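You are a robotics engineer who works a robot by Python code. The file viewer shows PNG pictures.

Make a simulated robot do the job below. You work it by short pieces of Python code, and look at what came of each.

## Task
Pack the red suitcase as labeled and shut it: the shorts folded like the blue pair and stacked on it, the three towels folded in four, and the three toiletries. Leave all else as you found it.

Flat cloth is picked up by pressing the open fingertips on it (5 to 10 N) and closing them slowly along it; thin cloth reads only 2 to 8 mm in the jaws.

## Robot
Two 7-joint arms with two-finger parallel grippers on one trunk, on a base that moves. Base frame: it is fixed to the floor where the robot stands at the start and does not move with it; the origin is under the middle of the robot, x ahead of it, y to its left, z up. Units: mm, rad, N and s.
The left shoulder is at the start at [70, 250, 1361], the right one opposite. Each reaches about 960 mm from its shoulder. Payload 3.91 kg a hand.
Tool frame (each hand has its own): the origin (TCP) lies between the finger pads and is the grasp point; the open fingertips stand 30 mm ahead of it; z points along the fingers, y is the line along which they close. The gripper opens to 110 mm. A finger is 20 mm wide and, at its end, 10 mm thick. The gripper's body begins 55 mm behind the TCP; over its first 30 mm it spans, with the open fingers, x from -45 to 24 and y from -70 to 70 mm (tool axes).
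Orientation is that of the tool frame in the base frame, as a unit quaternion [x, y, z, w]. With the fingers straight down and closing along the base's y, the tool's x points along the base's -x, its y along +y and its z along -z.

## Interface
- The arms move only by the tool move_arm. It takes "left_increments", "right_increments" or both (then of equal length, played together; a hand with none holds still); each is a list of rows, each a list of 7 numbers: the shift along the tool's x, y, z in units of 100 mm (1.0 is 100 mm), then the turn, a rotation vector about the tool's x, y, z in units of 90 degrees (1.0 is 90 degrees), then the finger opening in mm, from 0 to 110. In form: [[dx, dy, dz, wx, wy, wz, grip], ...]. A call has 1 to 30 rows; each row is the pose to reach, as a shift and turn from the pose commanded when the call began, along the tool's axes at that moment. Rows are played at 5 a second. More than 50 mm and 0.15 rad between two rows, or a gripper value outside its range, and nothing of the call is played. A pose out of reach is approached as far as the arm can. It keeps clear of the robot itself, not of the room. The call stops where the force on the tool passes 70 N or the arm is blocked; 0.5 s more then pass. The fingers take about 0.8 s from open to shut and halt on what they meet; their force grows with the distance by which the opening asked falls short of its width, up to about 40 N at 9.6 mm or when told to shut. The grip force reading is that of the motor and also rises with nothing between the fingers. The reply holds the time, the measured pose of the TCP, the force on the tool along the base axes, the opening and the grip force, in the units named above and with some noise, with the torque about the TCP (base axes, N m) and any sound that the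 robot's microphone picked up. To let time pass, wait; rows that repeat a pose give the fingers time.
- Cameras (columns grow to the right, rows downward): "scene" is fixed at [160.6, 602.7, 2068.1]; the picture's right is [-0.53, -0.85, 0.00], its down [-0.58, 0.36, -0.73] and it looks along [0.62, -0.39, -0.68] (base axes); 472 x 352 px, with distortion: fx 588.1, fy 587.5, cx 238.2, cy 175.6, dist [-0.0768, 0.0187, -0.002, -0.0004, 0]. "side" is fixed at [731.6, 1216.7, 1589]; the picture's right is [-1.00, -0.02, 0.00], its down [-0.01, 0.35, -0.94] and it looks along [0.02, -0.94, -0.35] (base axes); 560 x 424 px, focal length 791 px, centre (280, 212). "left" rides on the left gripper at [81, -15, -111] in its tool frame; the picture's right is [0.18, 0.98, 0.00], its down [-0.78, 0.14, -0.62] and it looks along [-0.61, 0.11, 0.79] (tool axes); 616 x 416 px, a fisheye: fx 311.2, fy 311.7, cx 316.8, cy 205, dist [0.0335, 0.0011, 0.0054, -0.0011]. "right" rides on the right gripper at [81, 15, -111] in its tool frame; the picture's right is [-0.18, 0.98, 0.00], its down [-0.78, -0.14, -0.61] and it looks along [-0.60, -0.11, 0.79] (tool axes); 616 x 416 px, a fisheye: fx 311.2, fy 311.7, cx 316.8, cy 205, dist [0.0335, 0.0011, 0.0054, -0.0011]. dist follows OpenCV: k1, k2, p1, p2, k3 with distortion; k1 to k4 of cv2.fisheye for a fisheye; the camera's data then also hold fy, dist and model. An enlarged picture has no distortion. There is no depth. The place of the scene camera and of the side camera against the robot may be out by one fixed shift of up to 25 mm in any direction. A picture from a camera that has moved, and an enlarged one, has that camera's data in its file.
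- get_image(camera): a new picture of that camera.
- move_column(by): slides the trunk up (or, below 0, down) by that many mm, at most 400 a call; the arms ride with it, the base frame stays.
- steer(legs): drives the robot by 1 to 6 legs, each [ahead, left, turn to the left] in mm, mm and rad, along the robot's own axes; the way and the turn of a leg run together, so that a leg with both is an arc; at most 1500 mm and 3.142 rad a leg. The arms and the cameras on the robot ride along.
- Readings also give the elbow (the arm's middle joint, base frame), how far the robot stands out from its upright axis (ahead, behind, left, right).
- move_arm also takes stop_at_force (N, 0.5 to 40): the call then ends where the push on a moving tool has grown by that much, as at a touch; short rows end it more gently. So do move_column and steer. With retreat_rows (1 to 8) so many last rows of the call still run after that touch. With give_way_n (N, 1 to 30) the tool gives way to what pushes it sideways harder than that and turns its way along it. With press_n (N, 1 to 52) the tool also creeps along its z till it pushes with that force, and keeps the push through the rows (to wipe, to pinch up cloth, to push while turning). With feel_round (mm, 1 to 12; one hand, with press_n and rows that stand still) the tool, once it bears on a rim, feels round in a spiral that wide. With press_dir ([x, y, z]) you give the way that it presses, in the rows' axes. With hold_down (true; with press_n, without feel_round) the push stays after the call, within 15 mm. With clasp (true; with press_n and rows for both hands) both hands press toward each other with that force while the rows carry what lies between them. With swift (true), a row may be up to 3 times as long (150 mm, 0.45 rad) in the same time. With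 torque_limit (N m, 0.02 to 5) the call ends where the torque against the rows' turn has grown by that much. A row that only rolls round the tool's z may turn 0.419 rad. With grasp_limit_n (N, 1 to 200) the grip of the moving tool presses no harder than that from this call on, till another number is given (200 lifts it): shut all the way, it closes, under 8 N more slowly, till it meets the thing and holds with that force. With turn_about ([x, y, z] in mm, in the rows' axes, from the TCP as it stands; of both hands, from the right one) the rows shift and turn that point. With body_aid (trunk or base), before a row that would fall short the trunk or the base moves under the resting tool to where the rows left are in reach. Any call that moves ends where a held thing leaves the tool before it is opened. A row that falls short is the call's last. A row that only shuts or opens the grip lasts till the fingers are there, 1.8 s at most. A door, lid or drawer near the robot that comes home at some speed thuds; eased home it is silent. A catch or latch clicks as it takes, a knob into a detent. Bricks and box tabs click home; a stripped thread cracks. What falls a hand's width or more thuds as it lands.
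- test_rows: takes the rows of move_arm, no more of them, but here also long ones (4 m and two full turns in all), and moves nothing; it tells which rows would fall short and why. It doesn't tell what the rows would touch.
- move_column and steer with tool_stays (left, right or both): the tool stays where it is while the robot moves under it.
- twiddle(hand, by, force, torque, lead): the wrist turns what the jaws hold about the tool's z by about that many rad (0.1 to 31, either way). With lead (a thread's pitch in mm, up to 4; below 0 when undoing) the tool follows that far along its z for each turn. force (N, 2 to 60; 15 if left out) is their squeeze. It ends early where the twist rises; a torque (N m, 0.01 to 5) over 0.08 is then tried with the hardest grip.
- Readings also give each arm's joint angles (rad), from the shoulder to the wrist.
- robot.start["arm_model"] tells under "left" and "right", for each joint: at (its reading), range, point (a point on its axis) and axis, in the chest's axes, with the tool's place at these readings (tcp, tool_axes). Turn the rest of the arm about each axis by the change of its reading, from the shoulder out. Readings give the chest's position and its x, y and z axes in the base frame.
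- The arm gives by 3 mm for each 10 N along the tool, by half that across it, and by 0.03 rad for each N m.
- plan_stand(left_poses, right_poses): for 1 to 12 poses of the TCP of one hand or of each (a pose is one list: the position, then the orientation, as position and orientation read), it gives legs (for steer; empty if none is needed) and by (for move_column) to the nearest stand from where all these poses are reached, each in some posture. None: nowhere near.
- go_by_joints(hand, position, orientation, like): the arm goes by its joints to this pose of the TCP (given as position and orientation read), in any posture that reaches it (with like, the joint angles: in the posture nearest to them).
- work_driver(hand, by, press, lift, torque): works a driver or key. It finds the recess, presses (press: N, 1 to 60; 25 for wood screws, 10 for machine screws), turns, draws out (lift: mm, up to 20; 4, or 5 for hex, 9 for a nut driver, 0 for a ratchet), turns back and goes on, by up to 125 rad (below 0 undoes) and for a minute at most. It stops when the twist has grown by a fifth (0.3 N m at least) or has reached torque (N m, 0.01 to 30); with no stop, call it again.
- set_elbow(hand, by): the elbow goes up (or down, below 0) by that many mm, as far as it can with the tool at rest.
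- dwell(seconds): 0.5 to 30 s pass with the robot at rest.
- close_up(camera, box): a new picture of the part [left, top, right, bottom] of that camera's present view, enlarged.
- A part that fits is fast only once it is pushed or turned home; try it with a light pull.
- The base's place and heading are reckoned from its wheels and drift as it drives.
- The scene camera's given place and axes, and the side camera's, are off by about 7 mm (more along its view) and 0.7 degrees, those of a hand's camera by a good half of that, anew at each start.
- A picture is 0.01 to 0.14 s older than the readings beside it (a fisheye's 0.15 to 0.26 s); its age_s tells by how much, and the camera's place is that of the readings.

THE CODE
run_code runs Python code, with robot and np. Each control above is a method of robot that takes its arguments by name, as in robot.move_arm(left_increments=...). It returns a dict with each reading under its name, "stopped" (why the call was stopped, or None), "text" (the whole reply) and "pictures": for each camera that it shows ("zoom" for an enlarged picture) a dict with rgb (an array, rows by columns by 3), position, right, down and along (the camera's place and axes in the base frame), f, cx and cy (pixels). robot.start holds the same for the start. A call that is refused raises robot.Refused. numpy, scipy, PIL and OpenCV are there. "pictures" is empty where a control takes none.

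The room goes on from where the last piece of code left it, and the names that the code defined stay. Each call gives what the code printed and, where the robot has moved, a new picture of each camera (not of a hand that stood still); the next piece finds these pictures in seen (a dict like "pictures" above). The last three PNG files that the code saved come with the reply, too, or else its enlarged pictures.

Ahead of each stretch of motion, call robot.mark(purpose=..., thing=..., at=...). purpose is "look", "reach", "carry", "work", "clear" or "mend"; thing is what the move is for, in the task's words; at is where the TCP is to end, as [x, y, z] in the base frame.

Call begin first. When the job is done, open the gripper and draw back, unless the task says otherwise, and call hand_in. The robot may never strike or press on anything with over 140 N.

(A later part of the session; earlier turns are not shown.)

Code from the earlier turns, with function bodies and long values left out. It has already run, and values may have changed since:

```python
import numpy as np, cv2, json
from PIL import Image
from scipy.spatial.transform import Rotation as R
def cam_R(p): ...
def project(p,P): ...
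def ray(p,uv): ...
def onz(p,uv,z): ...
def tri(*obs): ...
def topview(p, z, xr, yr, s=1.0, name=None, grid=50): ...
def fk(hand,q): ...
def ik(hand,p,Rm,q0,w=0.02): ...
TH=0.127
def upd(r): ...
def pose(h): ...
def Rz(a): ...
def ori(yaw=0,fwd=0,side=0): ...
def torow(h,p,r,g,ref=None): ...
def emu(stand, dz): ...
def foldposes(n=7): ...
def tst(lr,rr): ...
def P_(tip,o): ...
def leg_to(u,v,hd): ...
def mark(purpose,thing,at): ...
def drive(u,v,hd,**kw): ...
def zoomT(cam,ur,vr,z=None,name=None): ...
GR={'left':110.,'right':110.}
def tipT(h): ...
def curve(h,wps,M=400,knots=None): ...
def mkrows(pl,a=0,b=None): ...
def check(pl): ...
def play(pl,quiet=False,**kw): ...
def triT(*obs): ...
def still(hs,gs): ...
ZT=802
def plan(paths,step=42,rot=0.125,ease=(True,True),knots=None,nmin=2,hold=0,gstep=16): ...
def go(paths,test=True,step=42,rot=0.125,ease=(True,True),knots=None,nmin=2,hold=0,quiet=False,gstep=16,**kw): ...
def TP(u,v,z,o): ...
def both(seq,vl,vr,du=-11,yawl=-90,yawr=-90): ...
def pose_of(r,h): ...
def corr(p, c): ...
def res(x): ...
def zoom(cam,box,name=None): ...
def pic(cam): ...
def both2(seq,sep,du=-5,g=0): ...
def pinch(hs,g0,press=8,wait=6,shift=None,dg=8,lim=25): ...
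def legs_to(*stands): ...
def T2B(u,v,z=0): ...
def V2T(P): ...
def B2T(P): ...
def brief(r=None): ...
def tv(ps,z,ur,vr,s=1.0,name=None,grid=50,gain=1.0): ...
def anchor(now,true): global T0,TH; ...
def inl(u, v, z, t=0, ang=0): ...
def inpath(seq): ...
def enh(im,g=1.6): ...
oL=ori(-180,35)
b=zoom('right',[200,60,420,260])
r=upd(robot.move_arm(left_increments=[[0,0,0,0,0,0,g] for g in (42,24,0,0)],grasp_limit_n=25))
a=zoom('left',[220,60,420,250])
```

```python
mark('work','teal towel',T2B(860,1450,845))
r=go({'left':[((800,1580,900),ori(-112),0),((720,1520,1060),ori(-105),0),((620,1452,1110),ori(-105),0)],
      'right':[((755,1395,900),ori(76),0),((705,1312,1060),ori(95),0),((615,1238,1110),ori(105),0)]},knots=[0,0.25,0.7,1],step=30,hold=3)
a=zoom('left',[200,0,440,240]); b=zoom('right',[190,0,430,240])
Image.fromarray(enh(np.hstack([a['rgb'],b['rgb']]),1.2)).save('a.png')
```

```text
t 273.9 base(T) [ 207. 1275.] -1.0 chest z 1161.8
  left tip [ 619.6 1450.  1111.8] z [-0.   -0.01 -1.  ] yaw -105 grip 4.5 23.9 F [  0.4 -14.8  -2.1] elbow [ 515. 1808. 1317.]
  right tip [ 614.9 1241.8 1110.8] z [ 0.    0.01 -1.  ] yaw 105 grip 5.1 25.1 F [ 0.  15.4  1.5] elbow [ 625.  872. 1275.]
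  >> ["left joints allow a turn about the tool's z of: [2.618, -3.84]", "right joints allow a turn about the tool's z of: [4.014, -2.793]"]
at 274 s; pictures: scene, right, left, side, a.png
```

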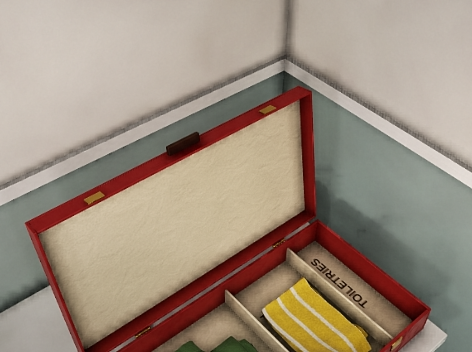

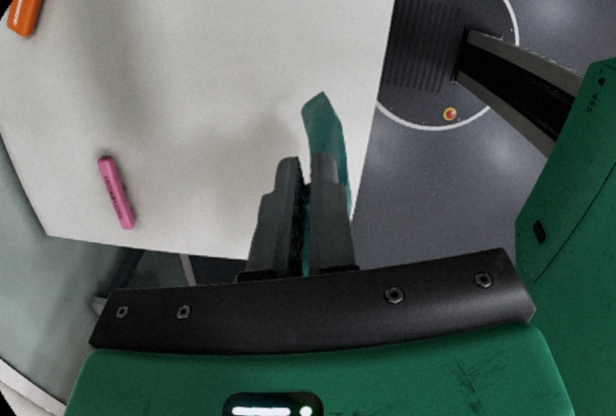

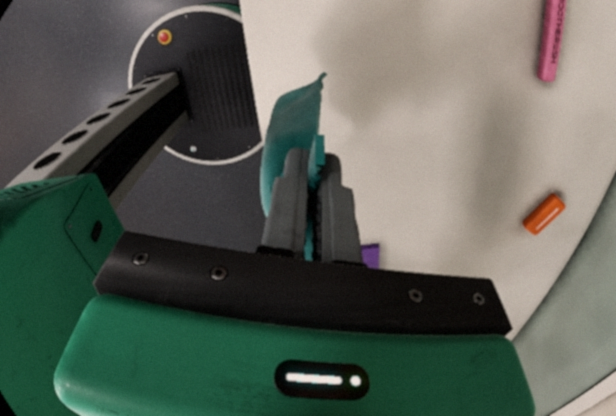

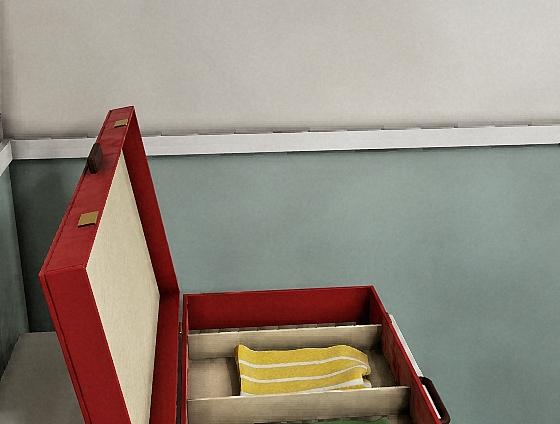

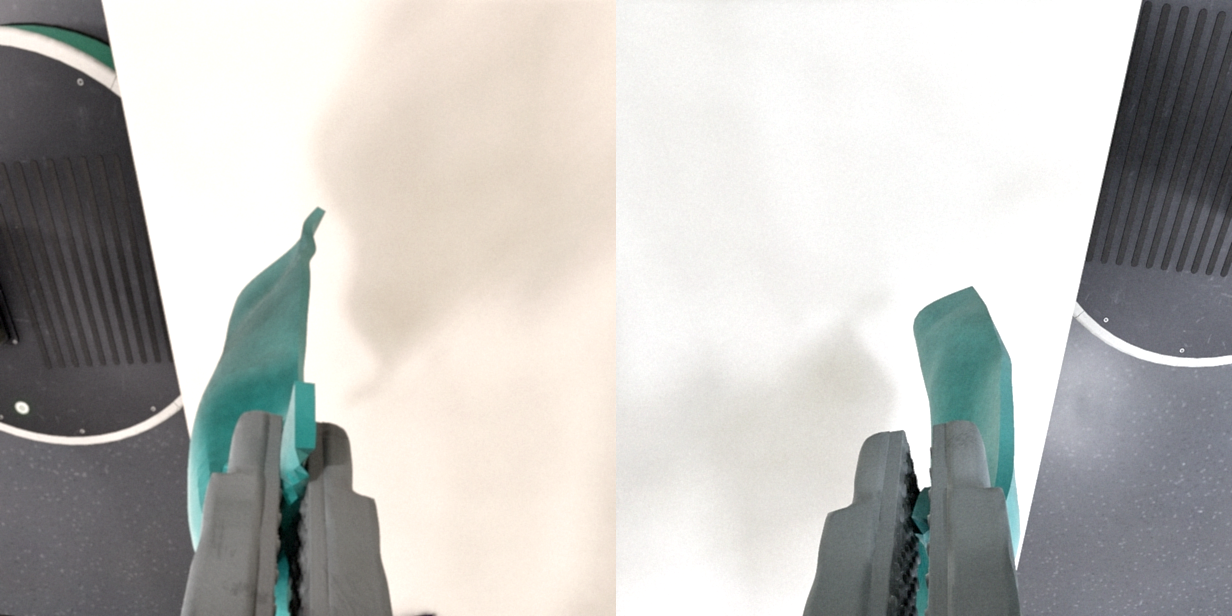

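```python
r=go({'left':[((590,1445,1080),ori(-105),0)],'right':[((585,1245,1080),ori(105),0)]},step=20,hold=3)
a=zoom('left',[220,30,400,210]); b=zoom('right',[240,50,420,230])
Image.fromarray(enh(np.hstack([a['rgb'],b['rgb']]),1.0)).save('a.png')
```

```text
t 279.6 base(T) [ 207. 1275.] -1.0 chest z 1161.8
  left tip [ 590.5 1447.1 1079.8] z [ 0.01  0.01 -1.  ] yaw -105 grip 4.5 23.7 F [ 0.1 -7.9 -0.8] elbow [ 518. 1809. 1310.]
  right tip [ 584.9 1242.7 1079.7] z [-0.   -0.01 -1.  ] yaw 105 grip 5.1 24.7 F [-0.2  7.7  0.8] elbow [ 630.  878. 1266.]
  >> ["left joints allow a turn about the tool's z of: [2.618, -3.84]", "right joints allow a turn about the tool's z of: [3.84, -2.967]"]
at 280 s; pictures: scene, right, left, side, a.png
```

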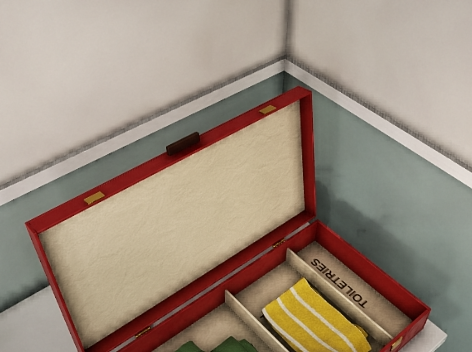

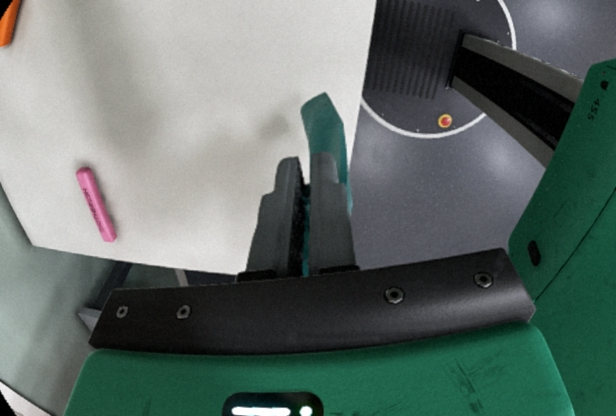

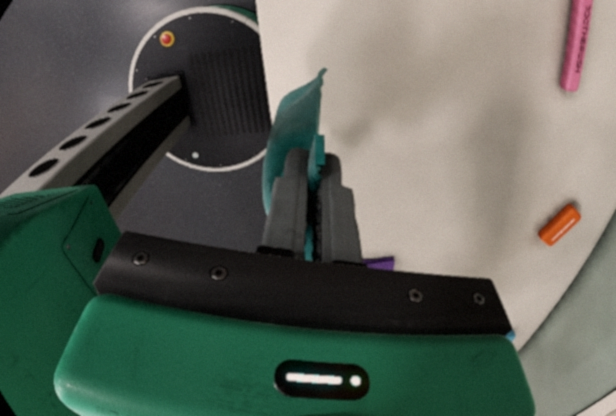

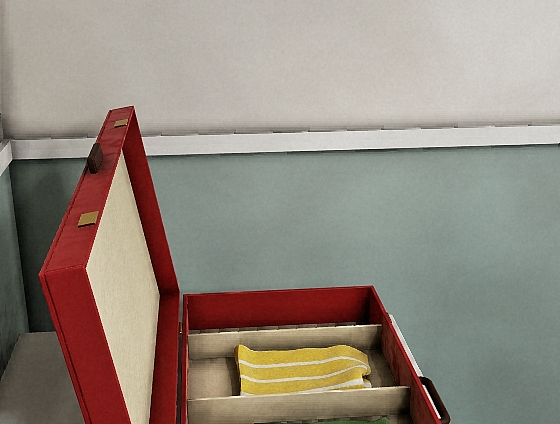

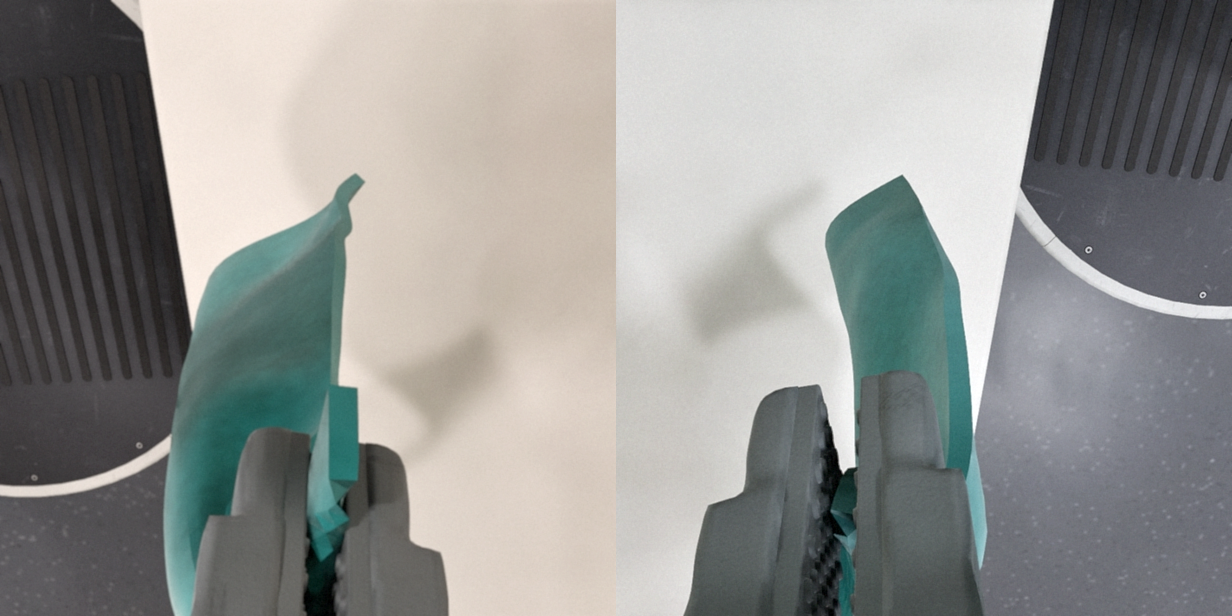

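```python
seq=[(605,1045),(670,1010),(780,912),(880,822)]
r=go({'left':[((u+3,1442,z),ori(-108-4*i),0) for i,(u,z) in enumerate(seq)],'right':[((u-3,1248,z),ori(108+4*i),0) for i,(u,z) in enumerate(seq)]},step=24)
a=zoom('left',[20,0,440,260]); b=zoom('right',[180,0,600,280])
Image.fromarray(enh(np.hstack([a['rgb'],b['rgb']]),1.1)).save('b.png')
A=tv([a],ZT+5,(560,980),(1150,1550),1.5,None,grid=25,gain=1.2); B=tv([b],ZT+5,(560,980),(1150,1550),1.5,None,grid=25,gain=1.2)
Image.fromarray(np.hstack([A,B])).save('a.png')
```

```text
t 285.3 base(T) [ 207. 1275.] -1.0 chest z 1160.1
  left tip [ 881.9 1442.9  819.8] z [-0.01  0.   -1.  ] yaw -120 grip 4.5 22.9 F [ 0.5 -2.  -0.3] elbow [ 641. 1698. 1166.]
  right tip [ 877.3 1244.9  820. ] z [-0.01 -0.01 -1.  ] yaw 120 grip 4.8 24.3 F [-0.3  2.3  0.3] elbow [ 662.  950. 1109.]
  >> ["left joints allow a turn about the tool's z of: [1.745, -4.189]", "right joints allow a turn about the tool's z of: [4.014, -1.745]"]
at 285 s; pictures: scene, right, left, side, b.png, a.png
```

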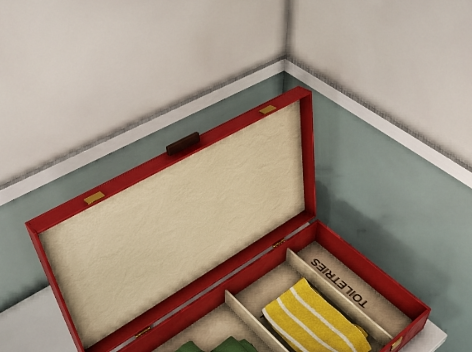

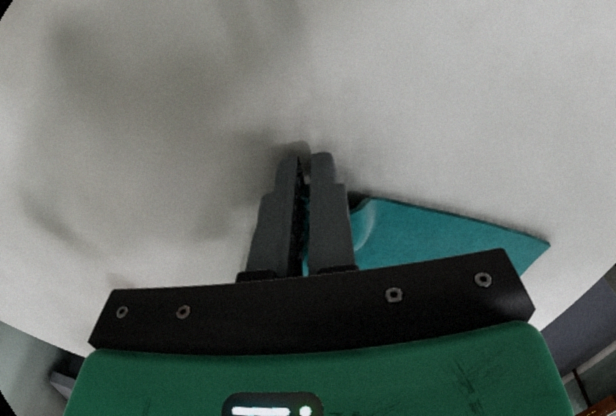

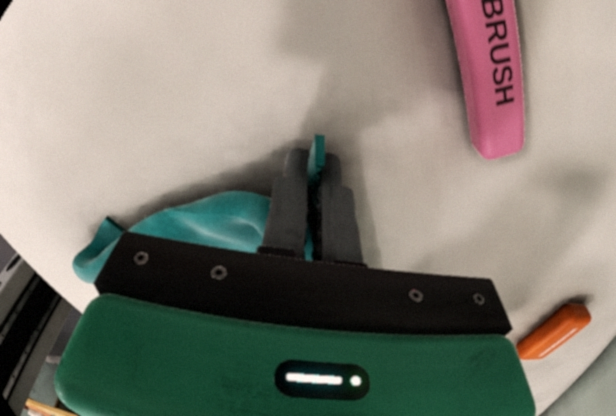

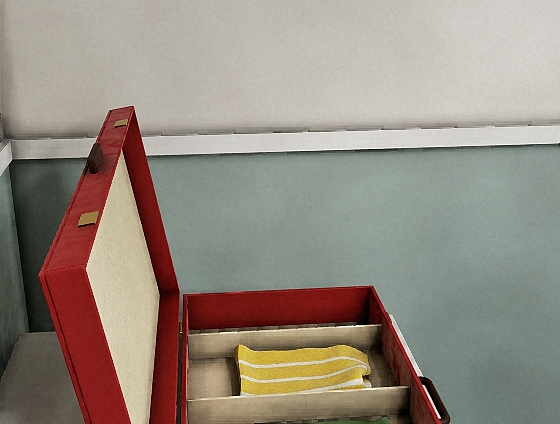

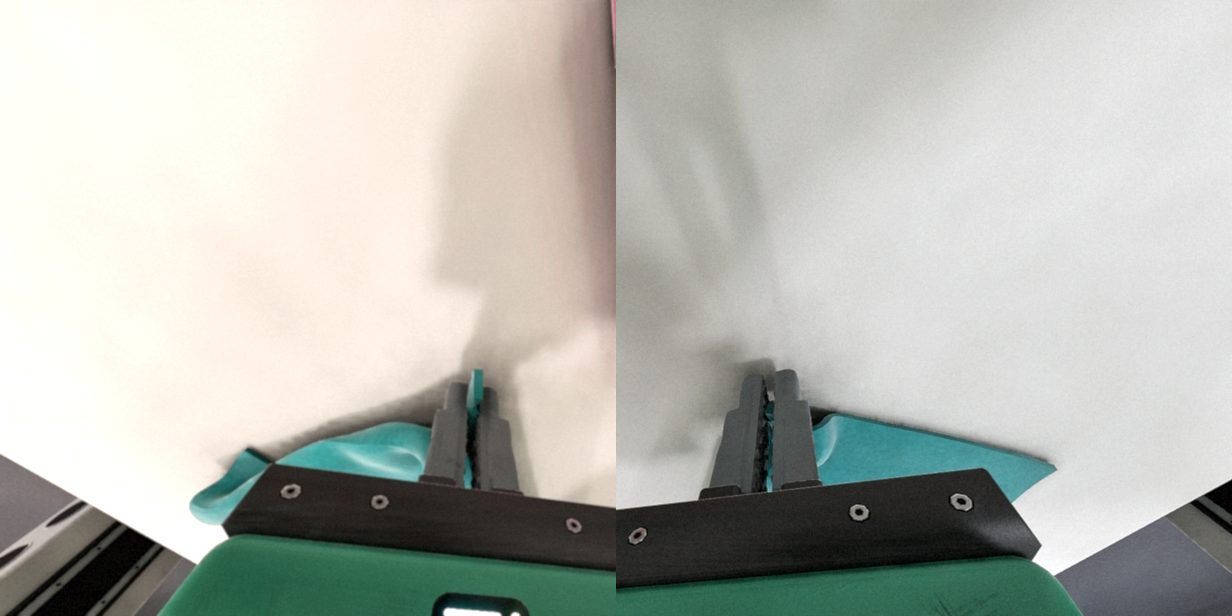

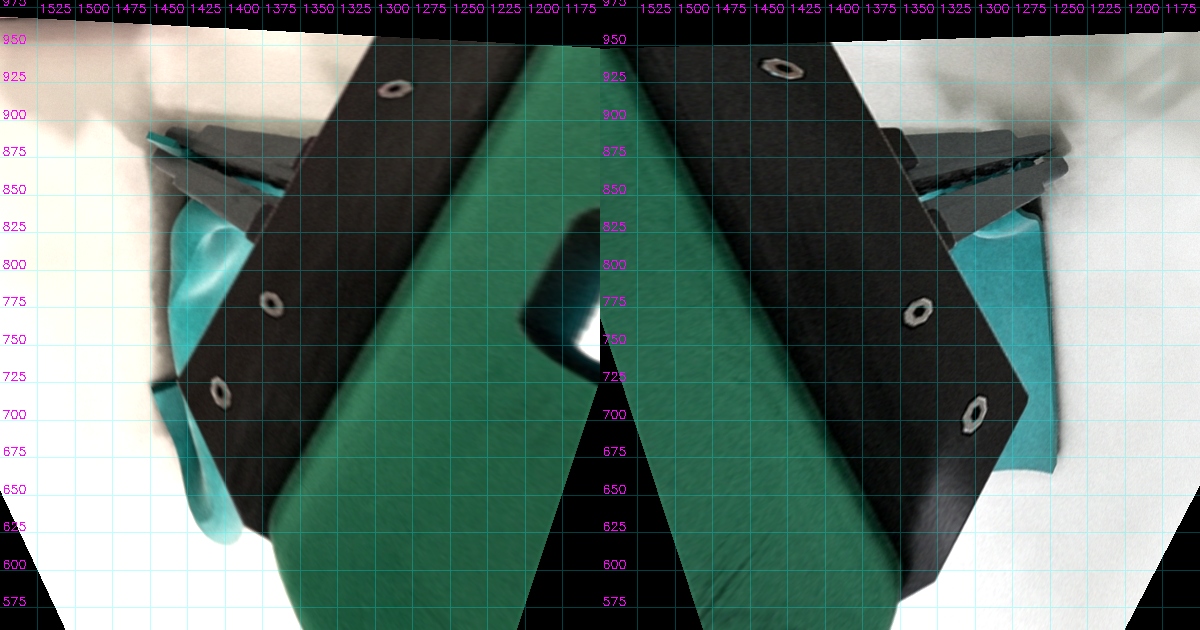

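```python
mark('mend','teal towel',T2B(640,1442,850))
r=go({'left':[((885,1441,950),ori(-90),0),((895,1441,1065),ori(-62),0)],'right':[((880,1247,950),ori(128),0),((890,1247,1065),ori(135),0)]},step=32,hold=3)
a=zoom('left',[200,20,420,240]); b=zoom('right',[210,30,430,250])
Image.fromarray(enh(np.hstack([a['rgb'],b['rgb']]),1.0)).save('a.png')
```

```text
t 288.0 base(T) [ 207. 1275.] -1.0 chest z 1161.8
  left tip [ 894.6 1440.9 1065.6] z [ 0. -0. -1.] yaw -62 grip 4.2 23.3 F [ 0.2 -2.3 -0.6] elbow [ 619. 1695. 1291.]
  right tip [ 889.2 1247.1 1065.8] z [ 0.  0. -1.] yaw 135 grip 4.8 23.8 F [0.1 2.4 0.1] elbow [ 660.  955. 1231.]
  >> ["left joints allow a turn about the tool's z of: [2.618, -3.491]", "right joints allow a turn about the tool's z of: [4.363, -1.571]"]
at 288 s; pictures: scene, right, left, side, a.png
```

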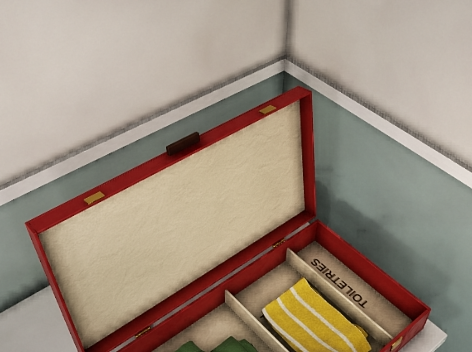

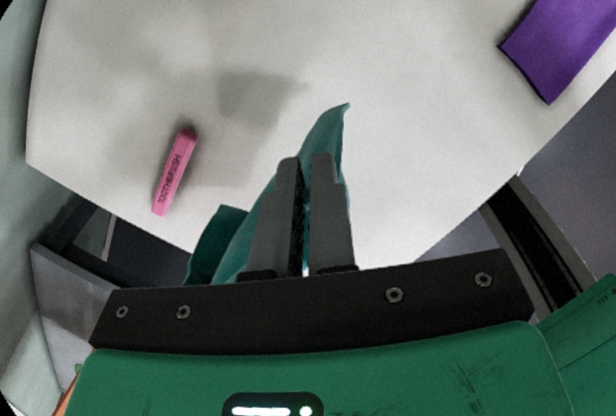

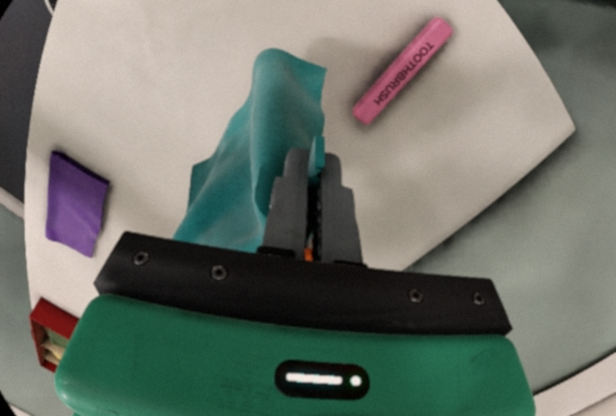

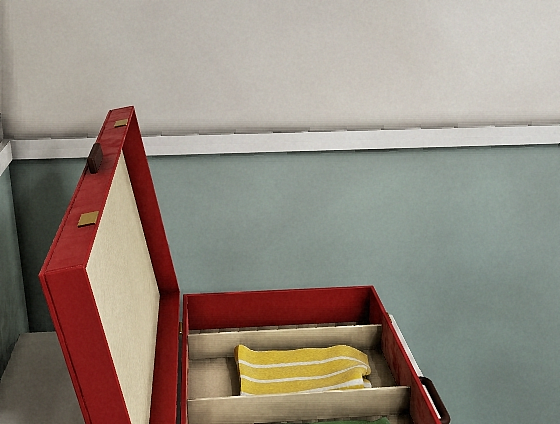

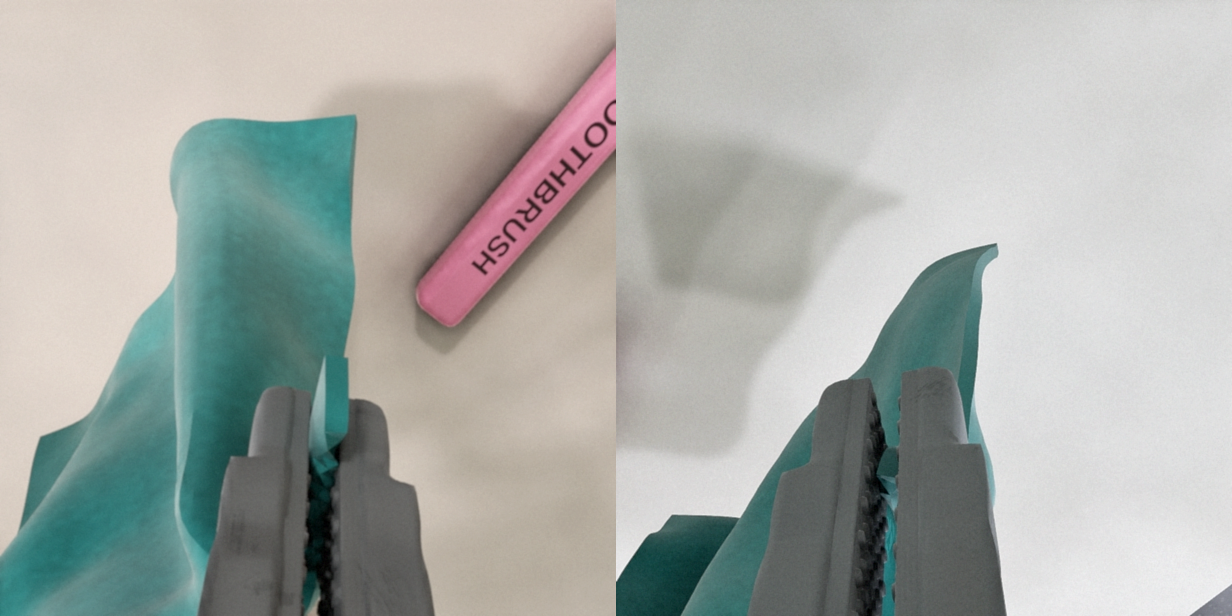

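```python
print(tipT('left'),tipT('right'),GR)
ps=pic('scene'); pd=pic('side')
from PIL import Image
Image.fromarray(ps['rgb']).resize((944,704)).save('a.png')
Image.fromarray(pd['rgb']).resize((1120,848)).save('b.png')
```

```text
[ 894.60583147 1440.87413713 1065.60011996] [ 889.22753294 1247.13160281 1065.80060037] {'left': 0.0, 'right': 0.0}
at 292 s; pictures: a.png, b.png
```

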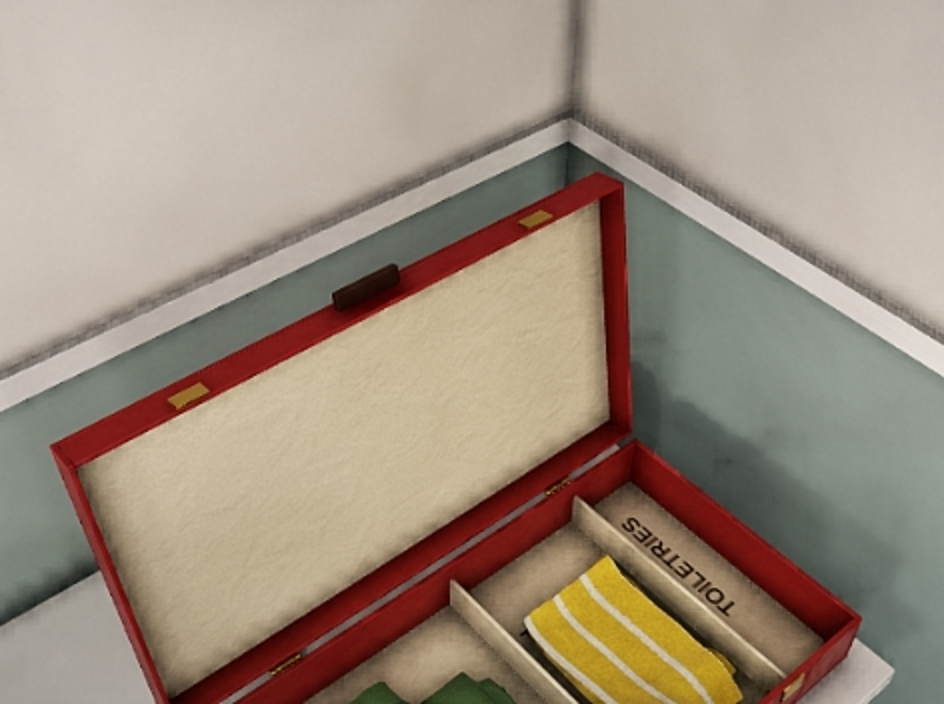

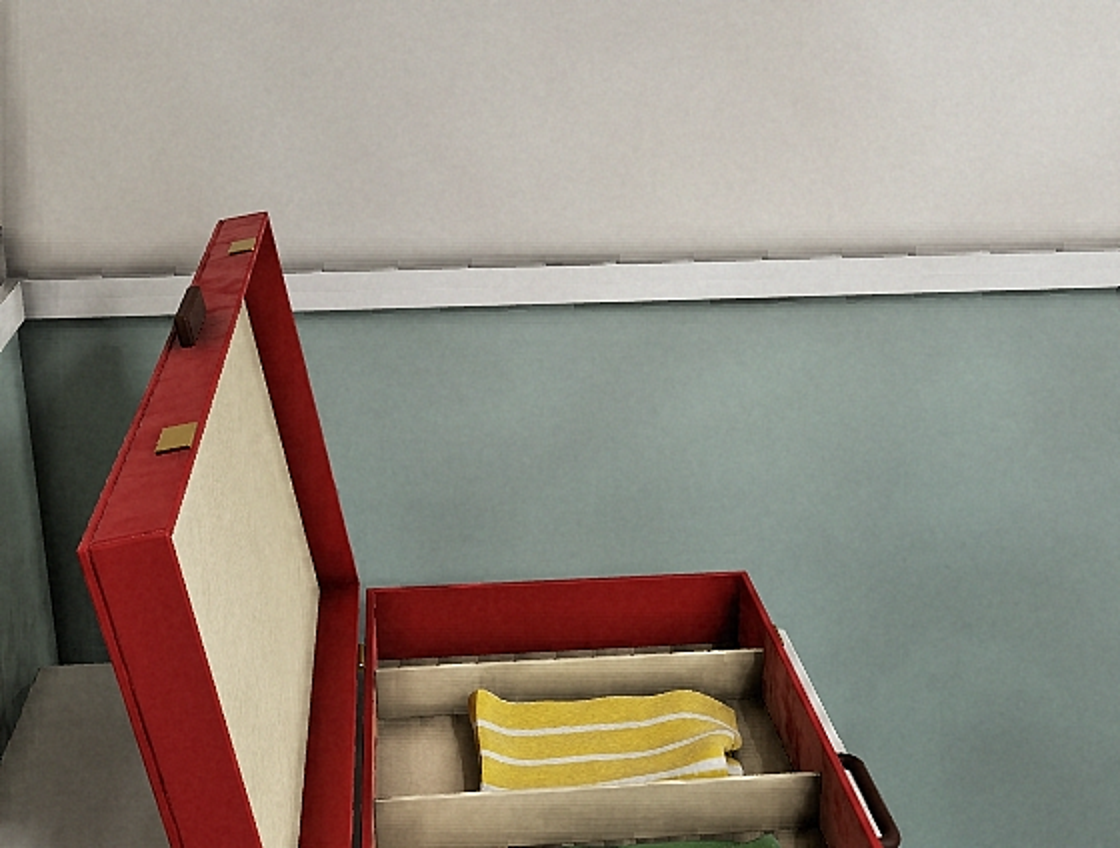

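```python
pl_=pic('left'); pr_=pic('right')
Image.fromarray(enh(pl_['rgb'],1.3)).resize((1232,832)).save('a.png')
Image.fromarray(enh(pr_['rgb'],1.3)).resize((1232,832)).save('b.png')
brief()
```

```text
t 288.0 base(T) [ 207. 1275.] -1.0 chest z 1161.8
  left tip [ 894.6 1440.9 1065.6] z [ 0. -0. -1.] yaw -62 grip 4.2 23.3 F [ 0.2 -2.3 -0.6] elbow [ 619. 1695. 1291.]
  right tip [ 889.2 1247.1 1065.8] z [ 0.  0. -1.] yaw 135 grip 4.8 23.8 F [0.1 2.4 0.1] elbow [ 660.  955. 1231.]
at 292 s; pictures: a.png, b.png
```

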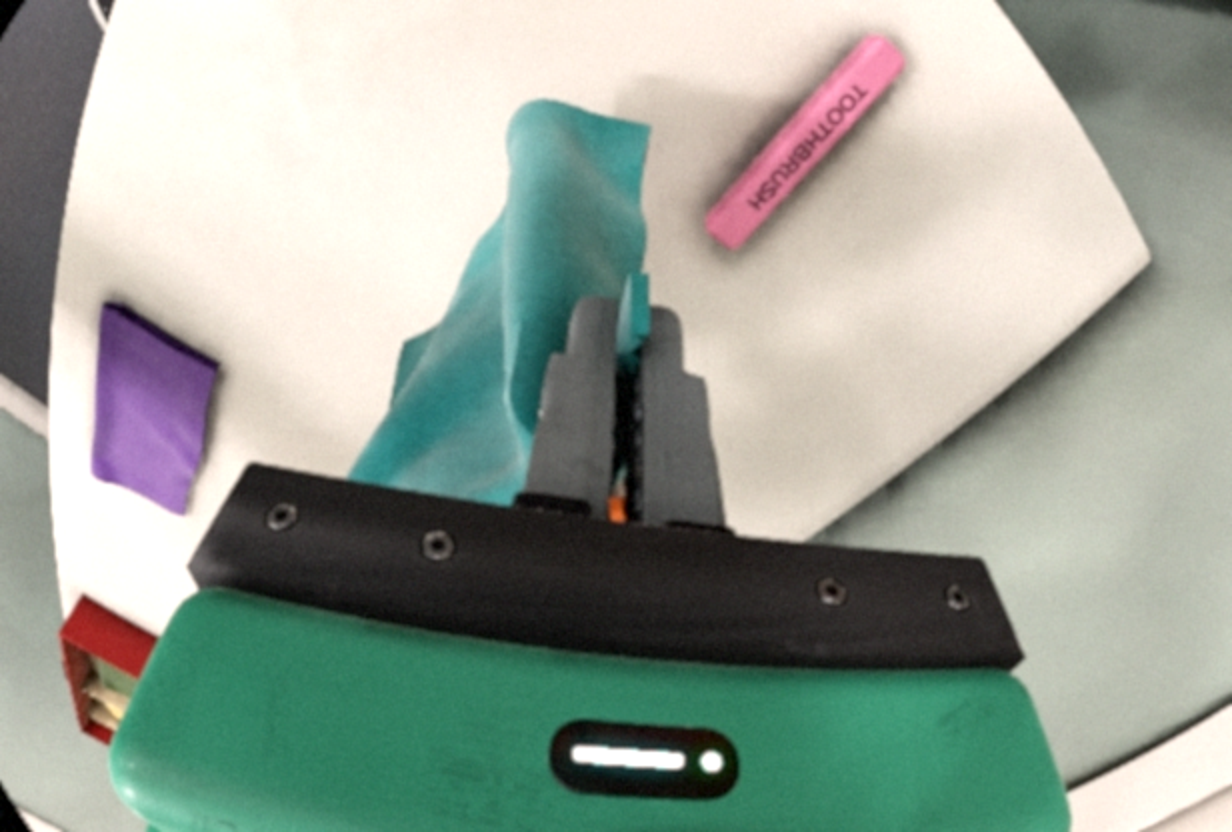

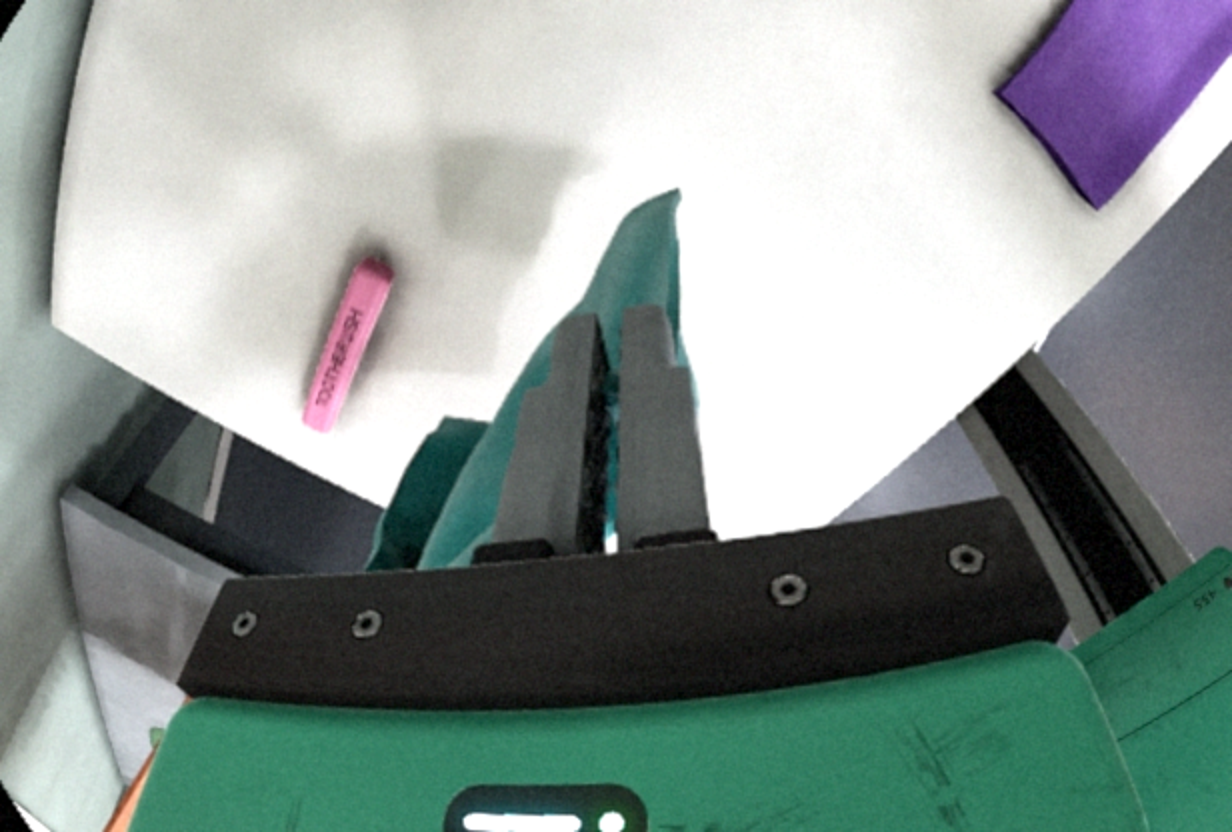

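```python
def tiltU(o,deg): # fingers lean toward +u
    return Rz(TH)*R.from_rotvec([0,-np.radians(deg),0])*Rz(-TH)*o
def tiltV(o,deg): # fingers lean toward +v
    return Rz(TH)*R.from_rotvec([np.radians(deg),0,0])*Rz(-TH)*o
def teal2(seq,sep=196,yl=-62,yr=135):
    return {'left':[((u+2,v+sep/2,z),tiltU(ori(yl),t),0) for u,v,z,t in seq],'right':[((u-2,v-sep/2,z),tiltU(ori(yr),t),0) for u,v,z,t in seq]}
full=teal2([(880,1344,1030,2),(815,1340,990,10),(720,1335,905,20),(615,1330,822,26)])
print(check(plan(full)))
mark('work','teal towel',T2B(720,1335,935))
r=go(teal2([(880,1344,1030,2),(815,1340,990,10),(730,1335,915,19)]),step=32)
pl_=pic('left'); pr_=pic('right')
Image.fromarray(enh(pl_['rgb'],1.3)).resize((1232,832)).save('a.png')
Image.fromarray(enh(pr_['rgb'],1.3)).resize((1232,832)).save('b.png')
```

```text
11 rows: every row is in reach
t 294.0 base(T) [ 207. 1275.] -1.0 chest z 1159.0
  left tip [ 732.7 1431.8  915.2] z [ 0.33 -0.   -0.94] yaw -61 grip 4.2 22.7 F [-0.2 -3.7 -0.2] elbow [ 581. 1774. 1247.]
  right tip [ 726.9 1235.9  915.2] z [ 0.32 -0.   -0.95] yaw 137 grip 4.8 24.5 F [0.2 3.9 0.6] elbow [ 640.  868. 1175.]
  >> ["left joints allow a turn about the tool's z of: [3.491, -2.618]", "right joints allow a turn about the tool's z of: [4.014, -2.269]"]
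at 294 s; pictures: scene, right, left, side, a.png, b.png
```

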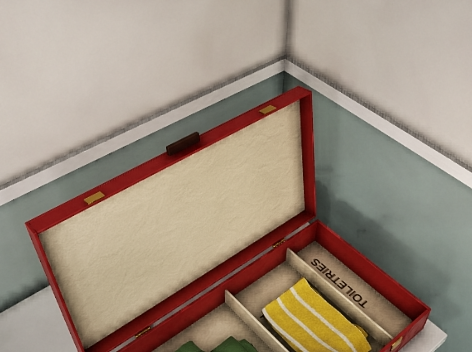

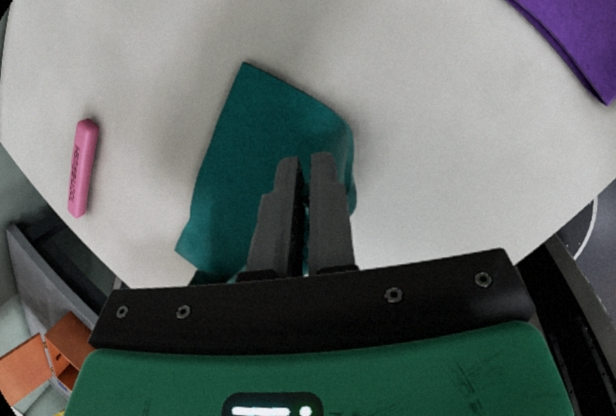

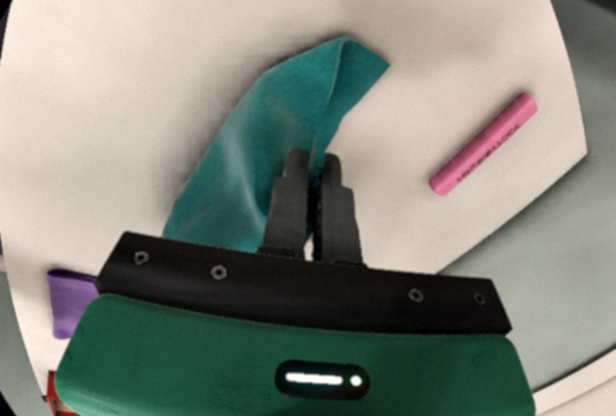

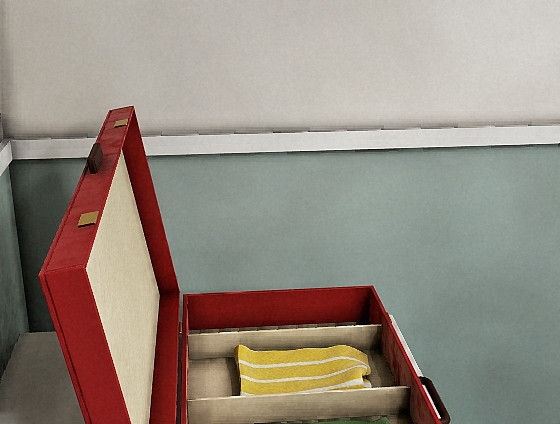

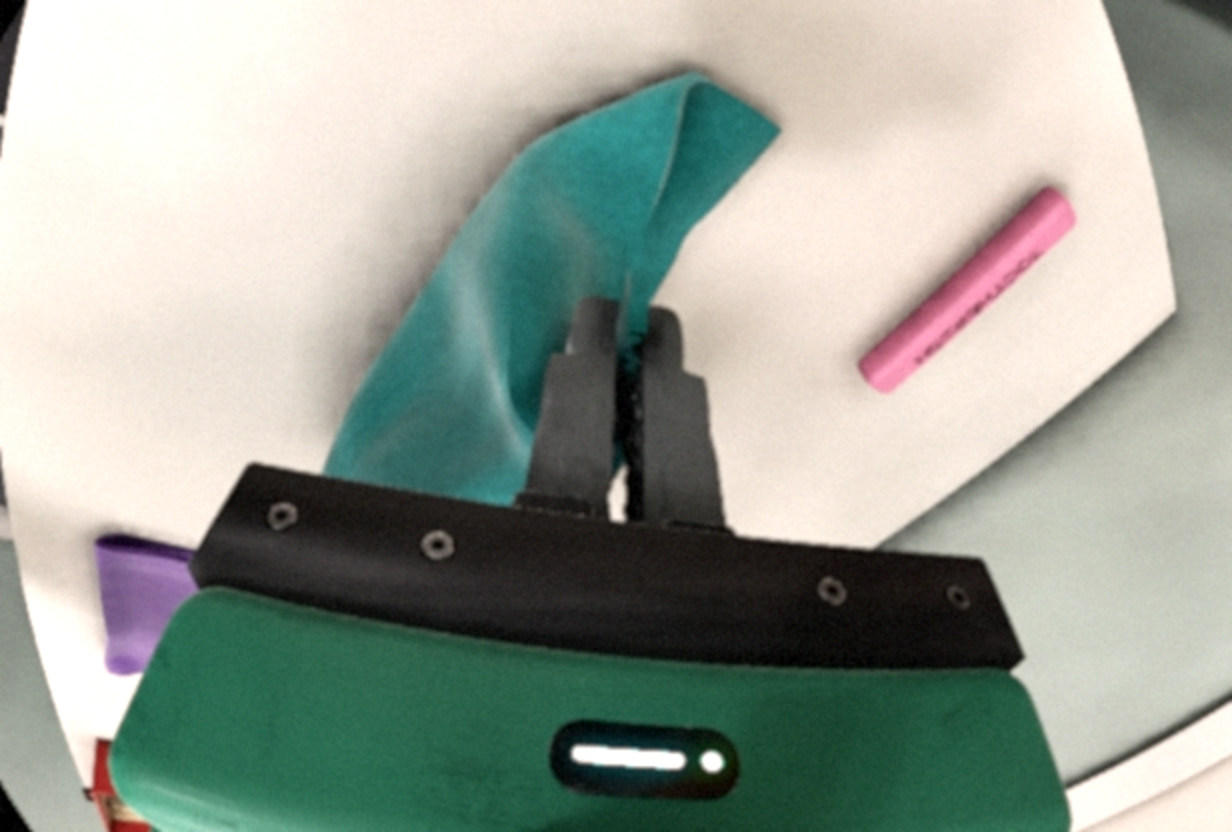

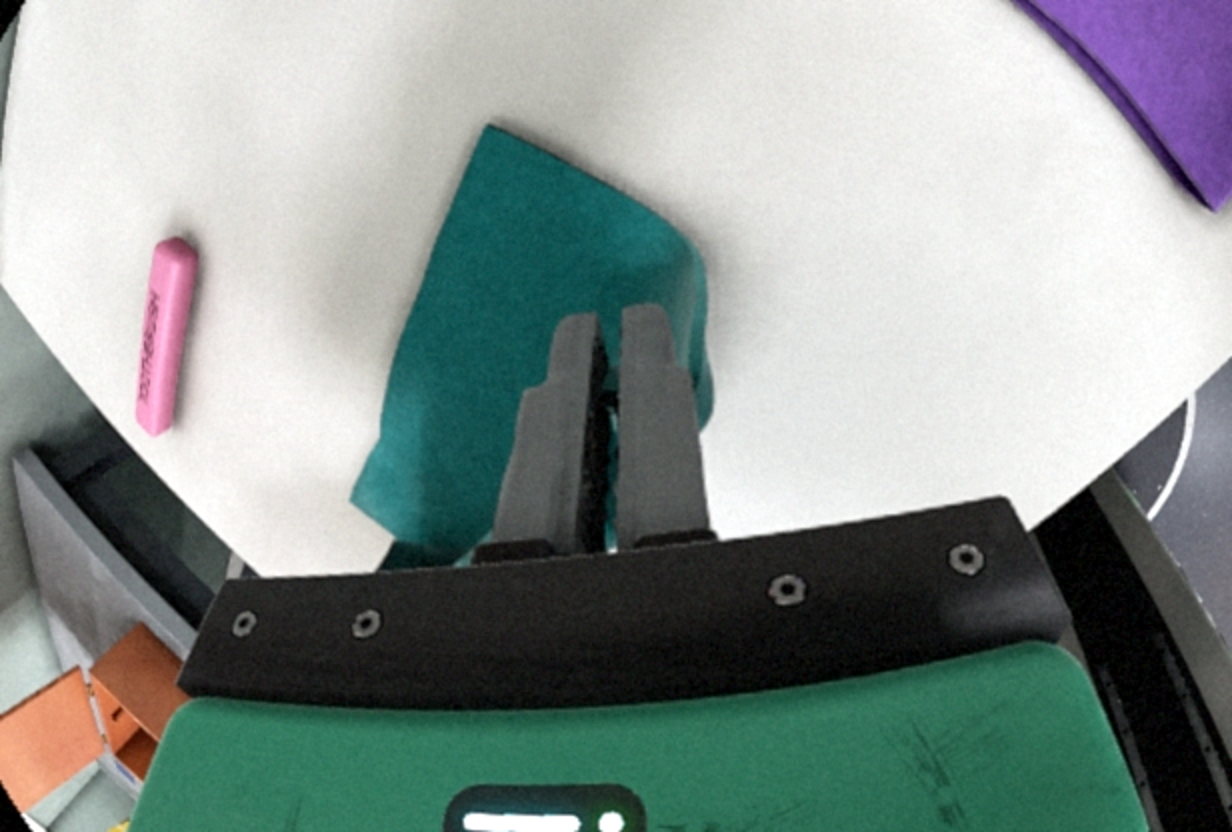

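```python
mark('work','teal towel',T2B(600,1330,850))
r=go(teal2([(665,1332,855,24),(605,1330,822,27)],sep=195),step=30)
pl_=pic('left'); pr_=pic('right')
Image.fromarray(enh(pl_['rgb'],1.3)).resize((1232,832)).save('a.png')
Image.fromarray(enh(pr_['rgb'],1.3)).resize((1232,832)).save('b.png')
```

```text
t 296.2 base(T) [ 207. 1275.] -1.0 chest z 1162.5
  left tip [ 606.7 1427.1  821.9] z [ 0.45  0.   -0.89] yaw -59 grip 4.2 23.0 F [ 0.1 -2.9 -0.6] elbow [ 611. 1749. 1166.]
  right tip [ 603.8 1232.1  821.9] z [ 0.46  0.   -0.89] yaw 138 grip 4.8 24.3 F [0.3 3.1 0.7] elbow [ 647.  902. 1099.]
  >> ["left joints allow a turn about the tool's z of: [4.363, -4.014]", "right joints allow a turn about the tool's z of: [4.014, -3.491]"]
at 296 s; pictures: scene, right, left, side, a.png, b.png
```

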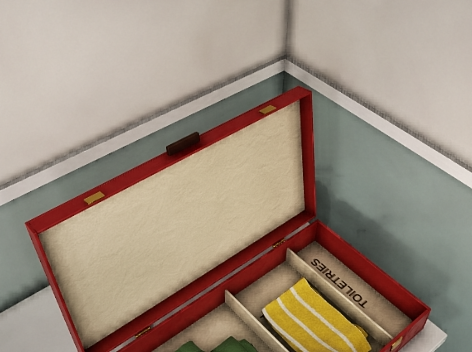

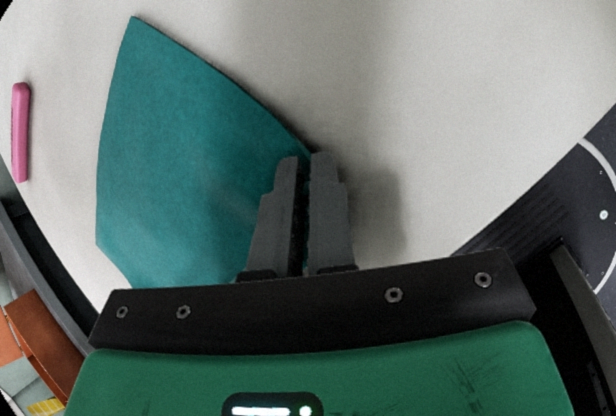

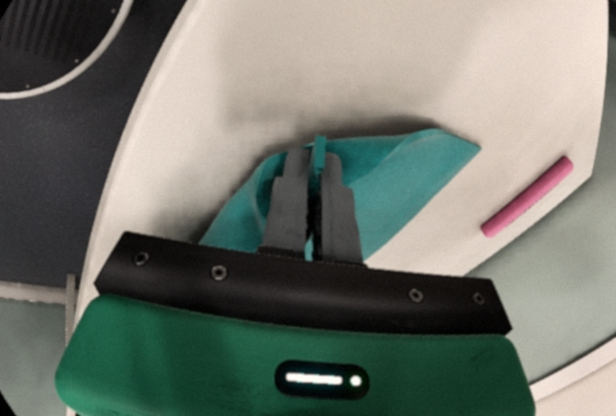

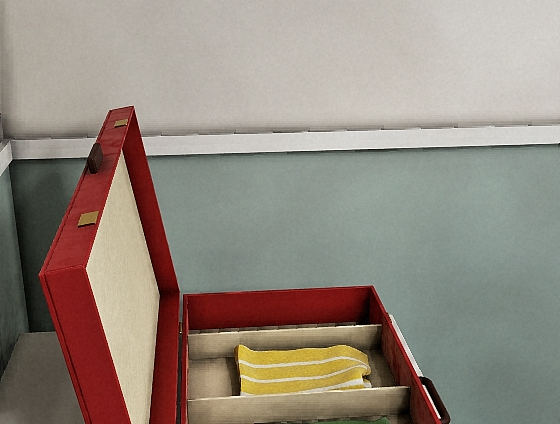

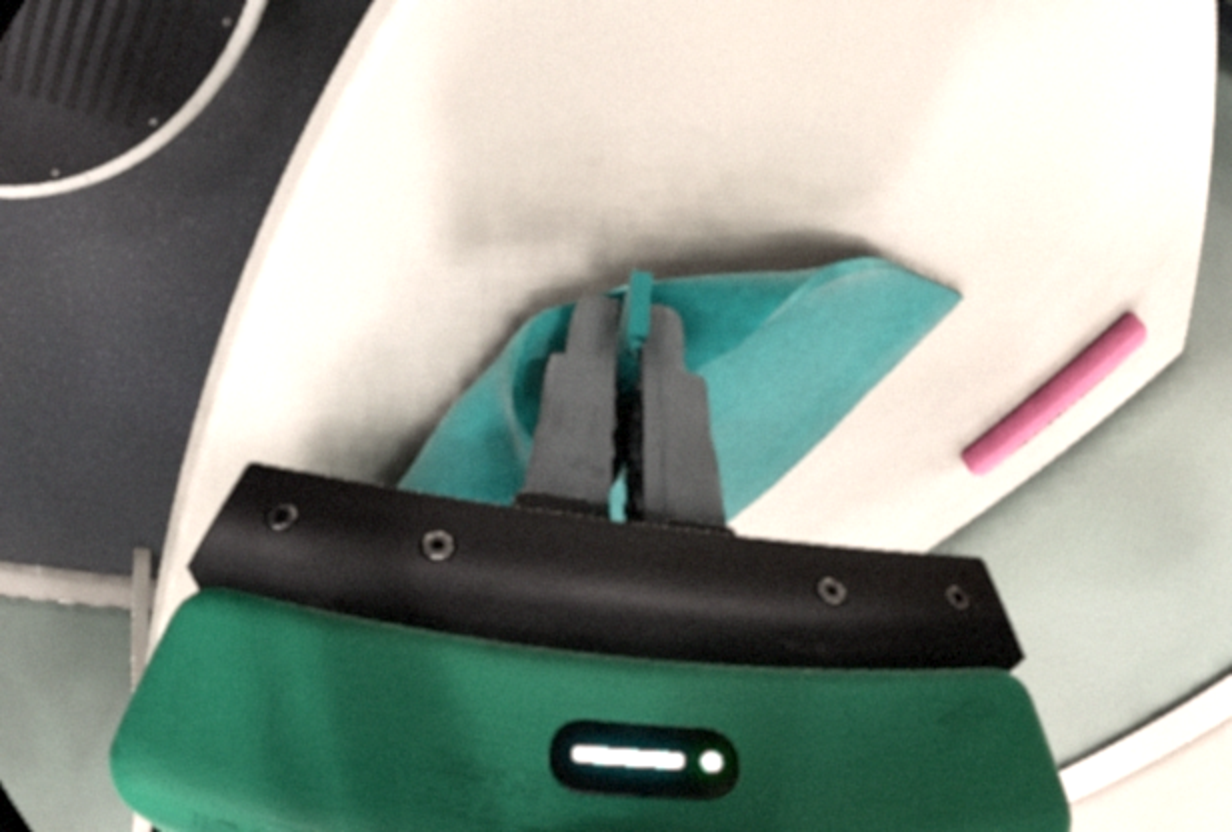

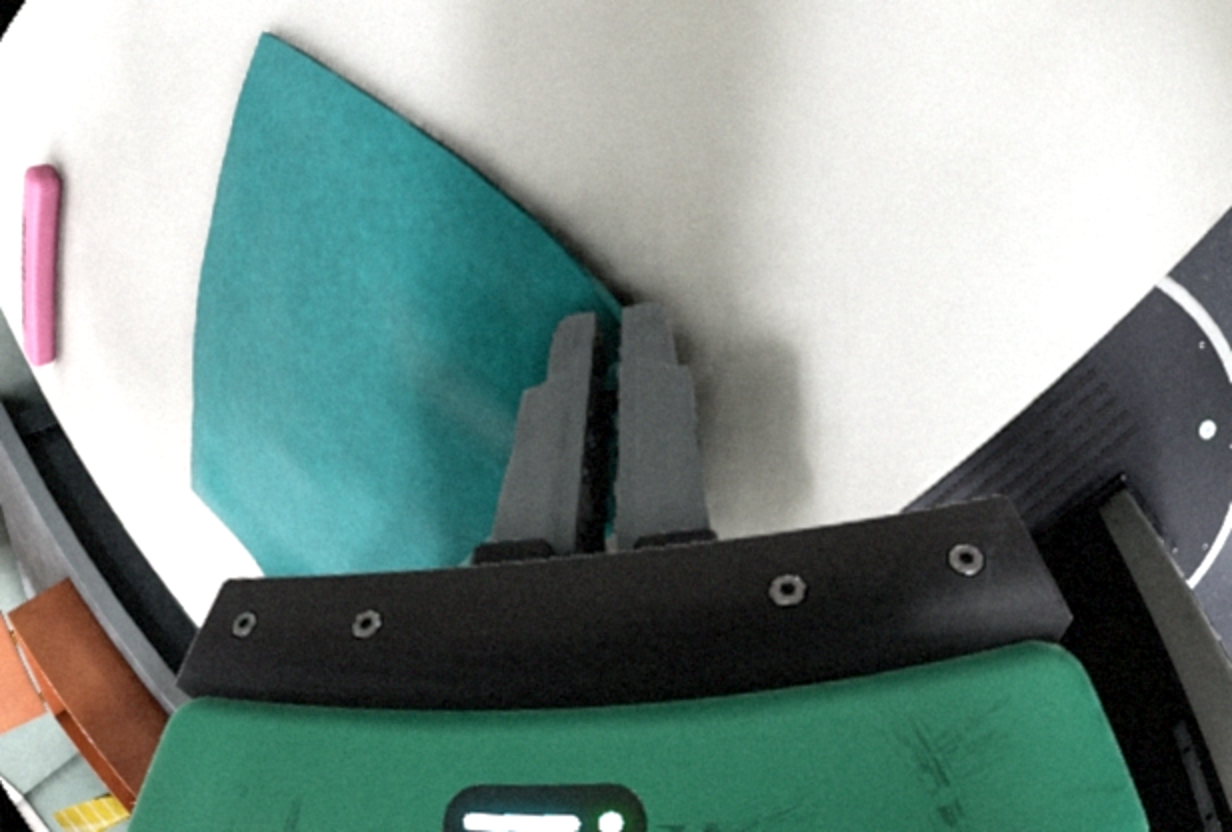

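```python
zl=zoom('left',[180,90,500,300]); 
Image.fromarray(enh(zl['rgb'],1.3)).save('a.png')
a=tv([pl_],805,(520,900),(1180,1560),2.0); b=tv([pr_],805,(520,900),(1180,1560),2.0)
Image.fromarray(np.hstack([a,b])).save('b.png')
for p,uv in ((pl_,(481,148)),(pr_,(132.5,16.5)),(pr_,(96,245))):
    print(B2T(onz(p,uv,805)).round())
print(B2T(pl_['position']).round())
```

```text
[ 763. 1496.  805.]
[ 787. 1242.  805.]
[ 754. 1499.  805.]
[ 499. 1493.  924.]
at 296 s; pictures: a.png, b.png
```

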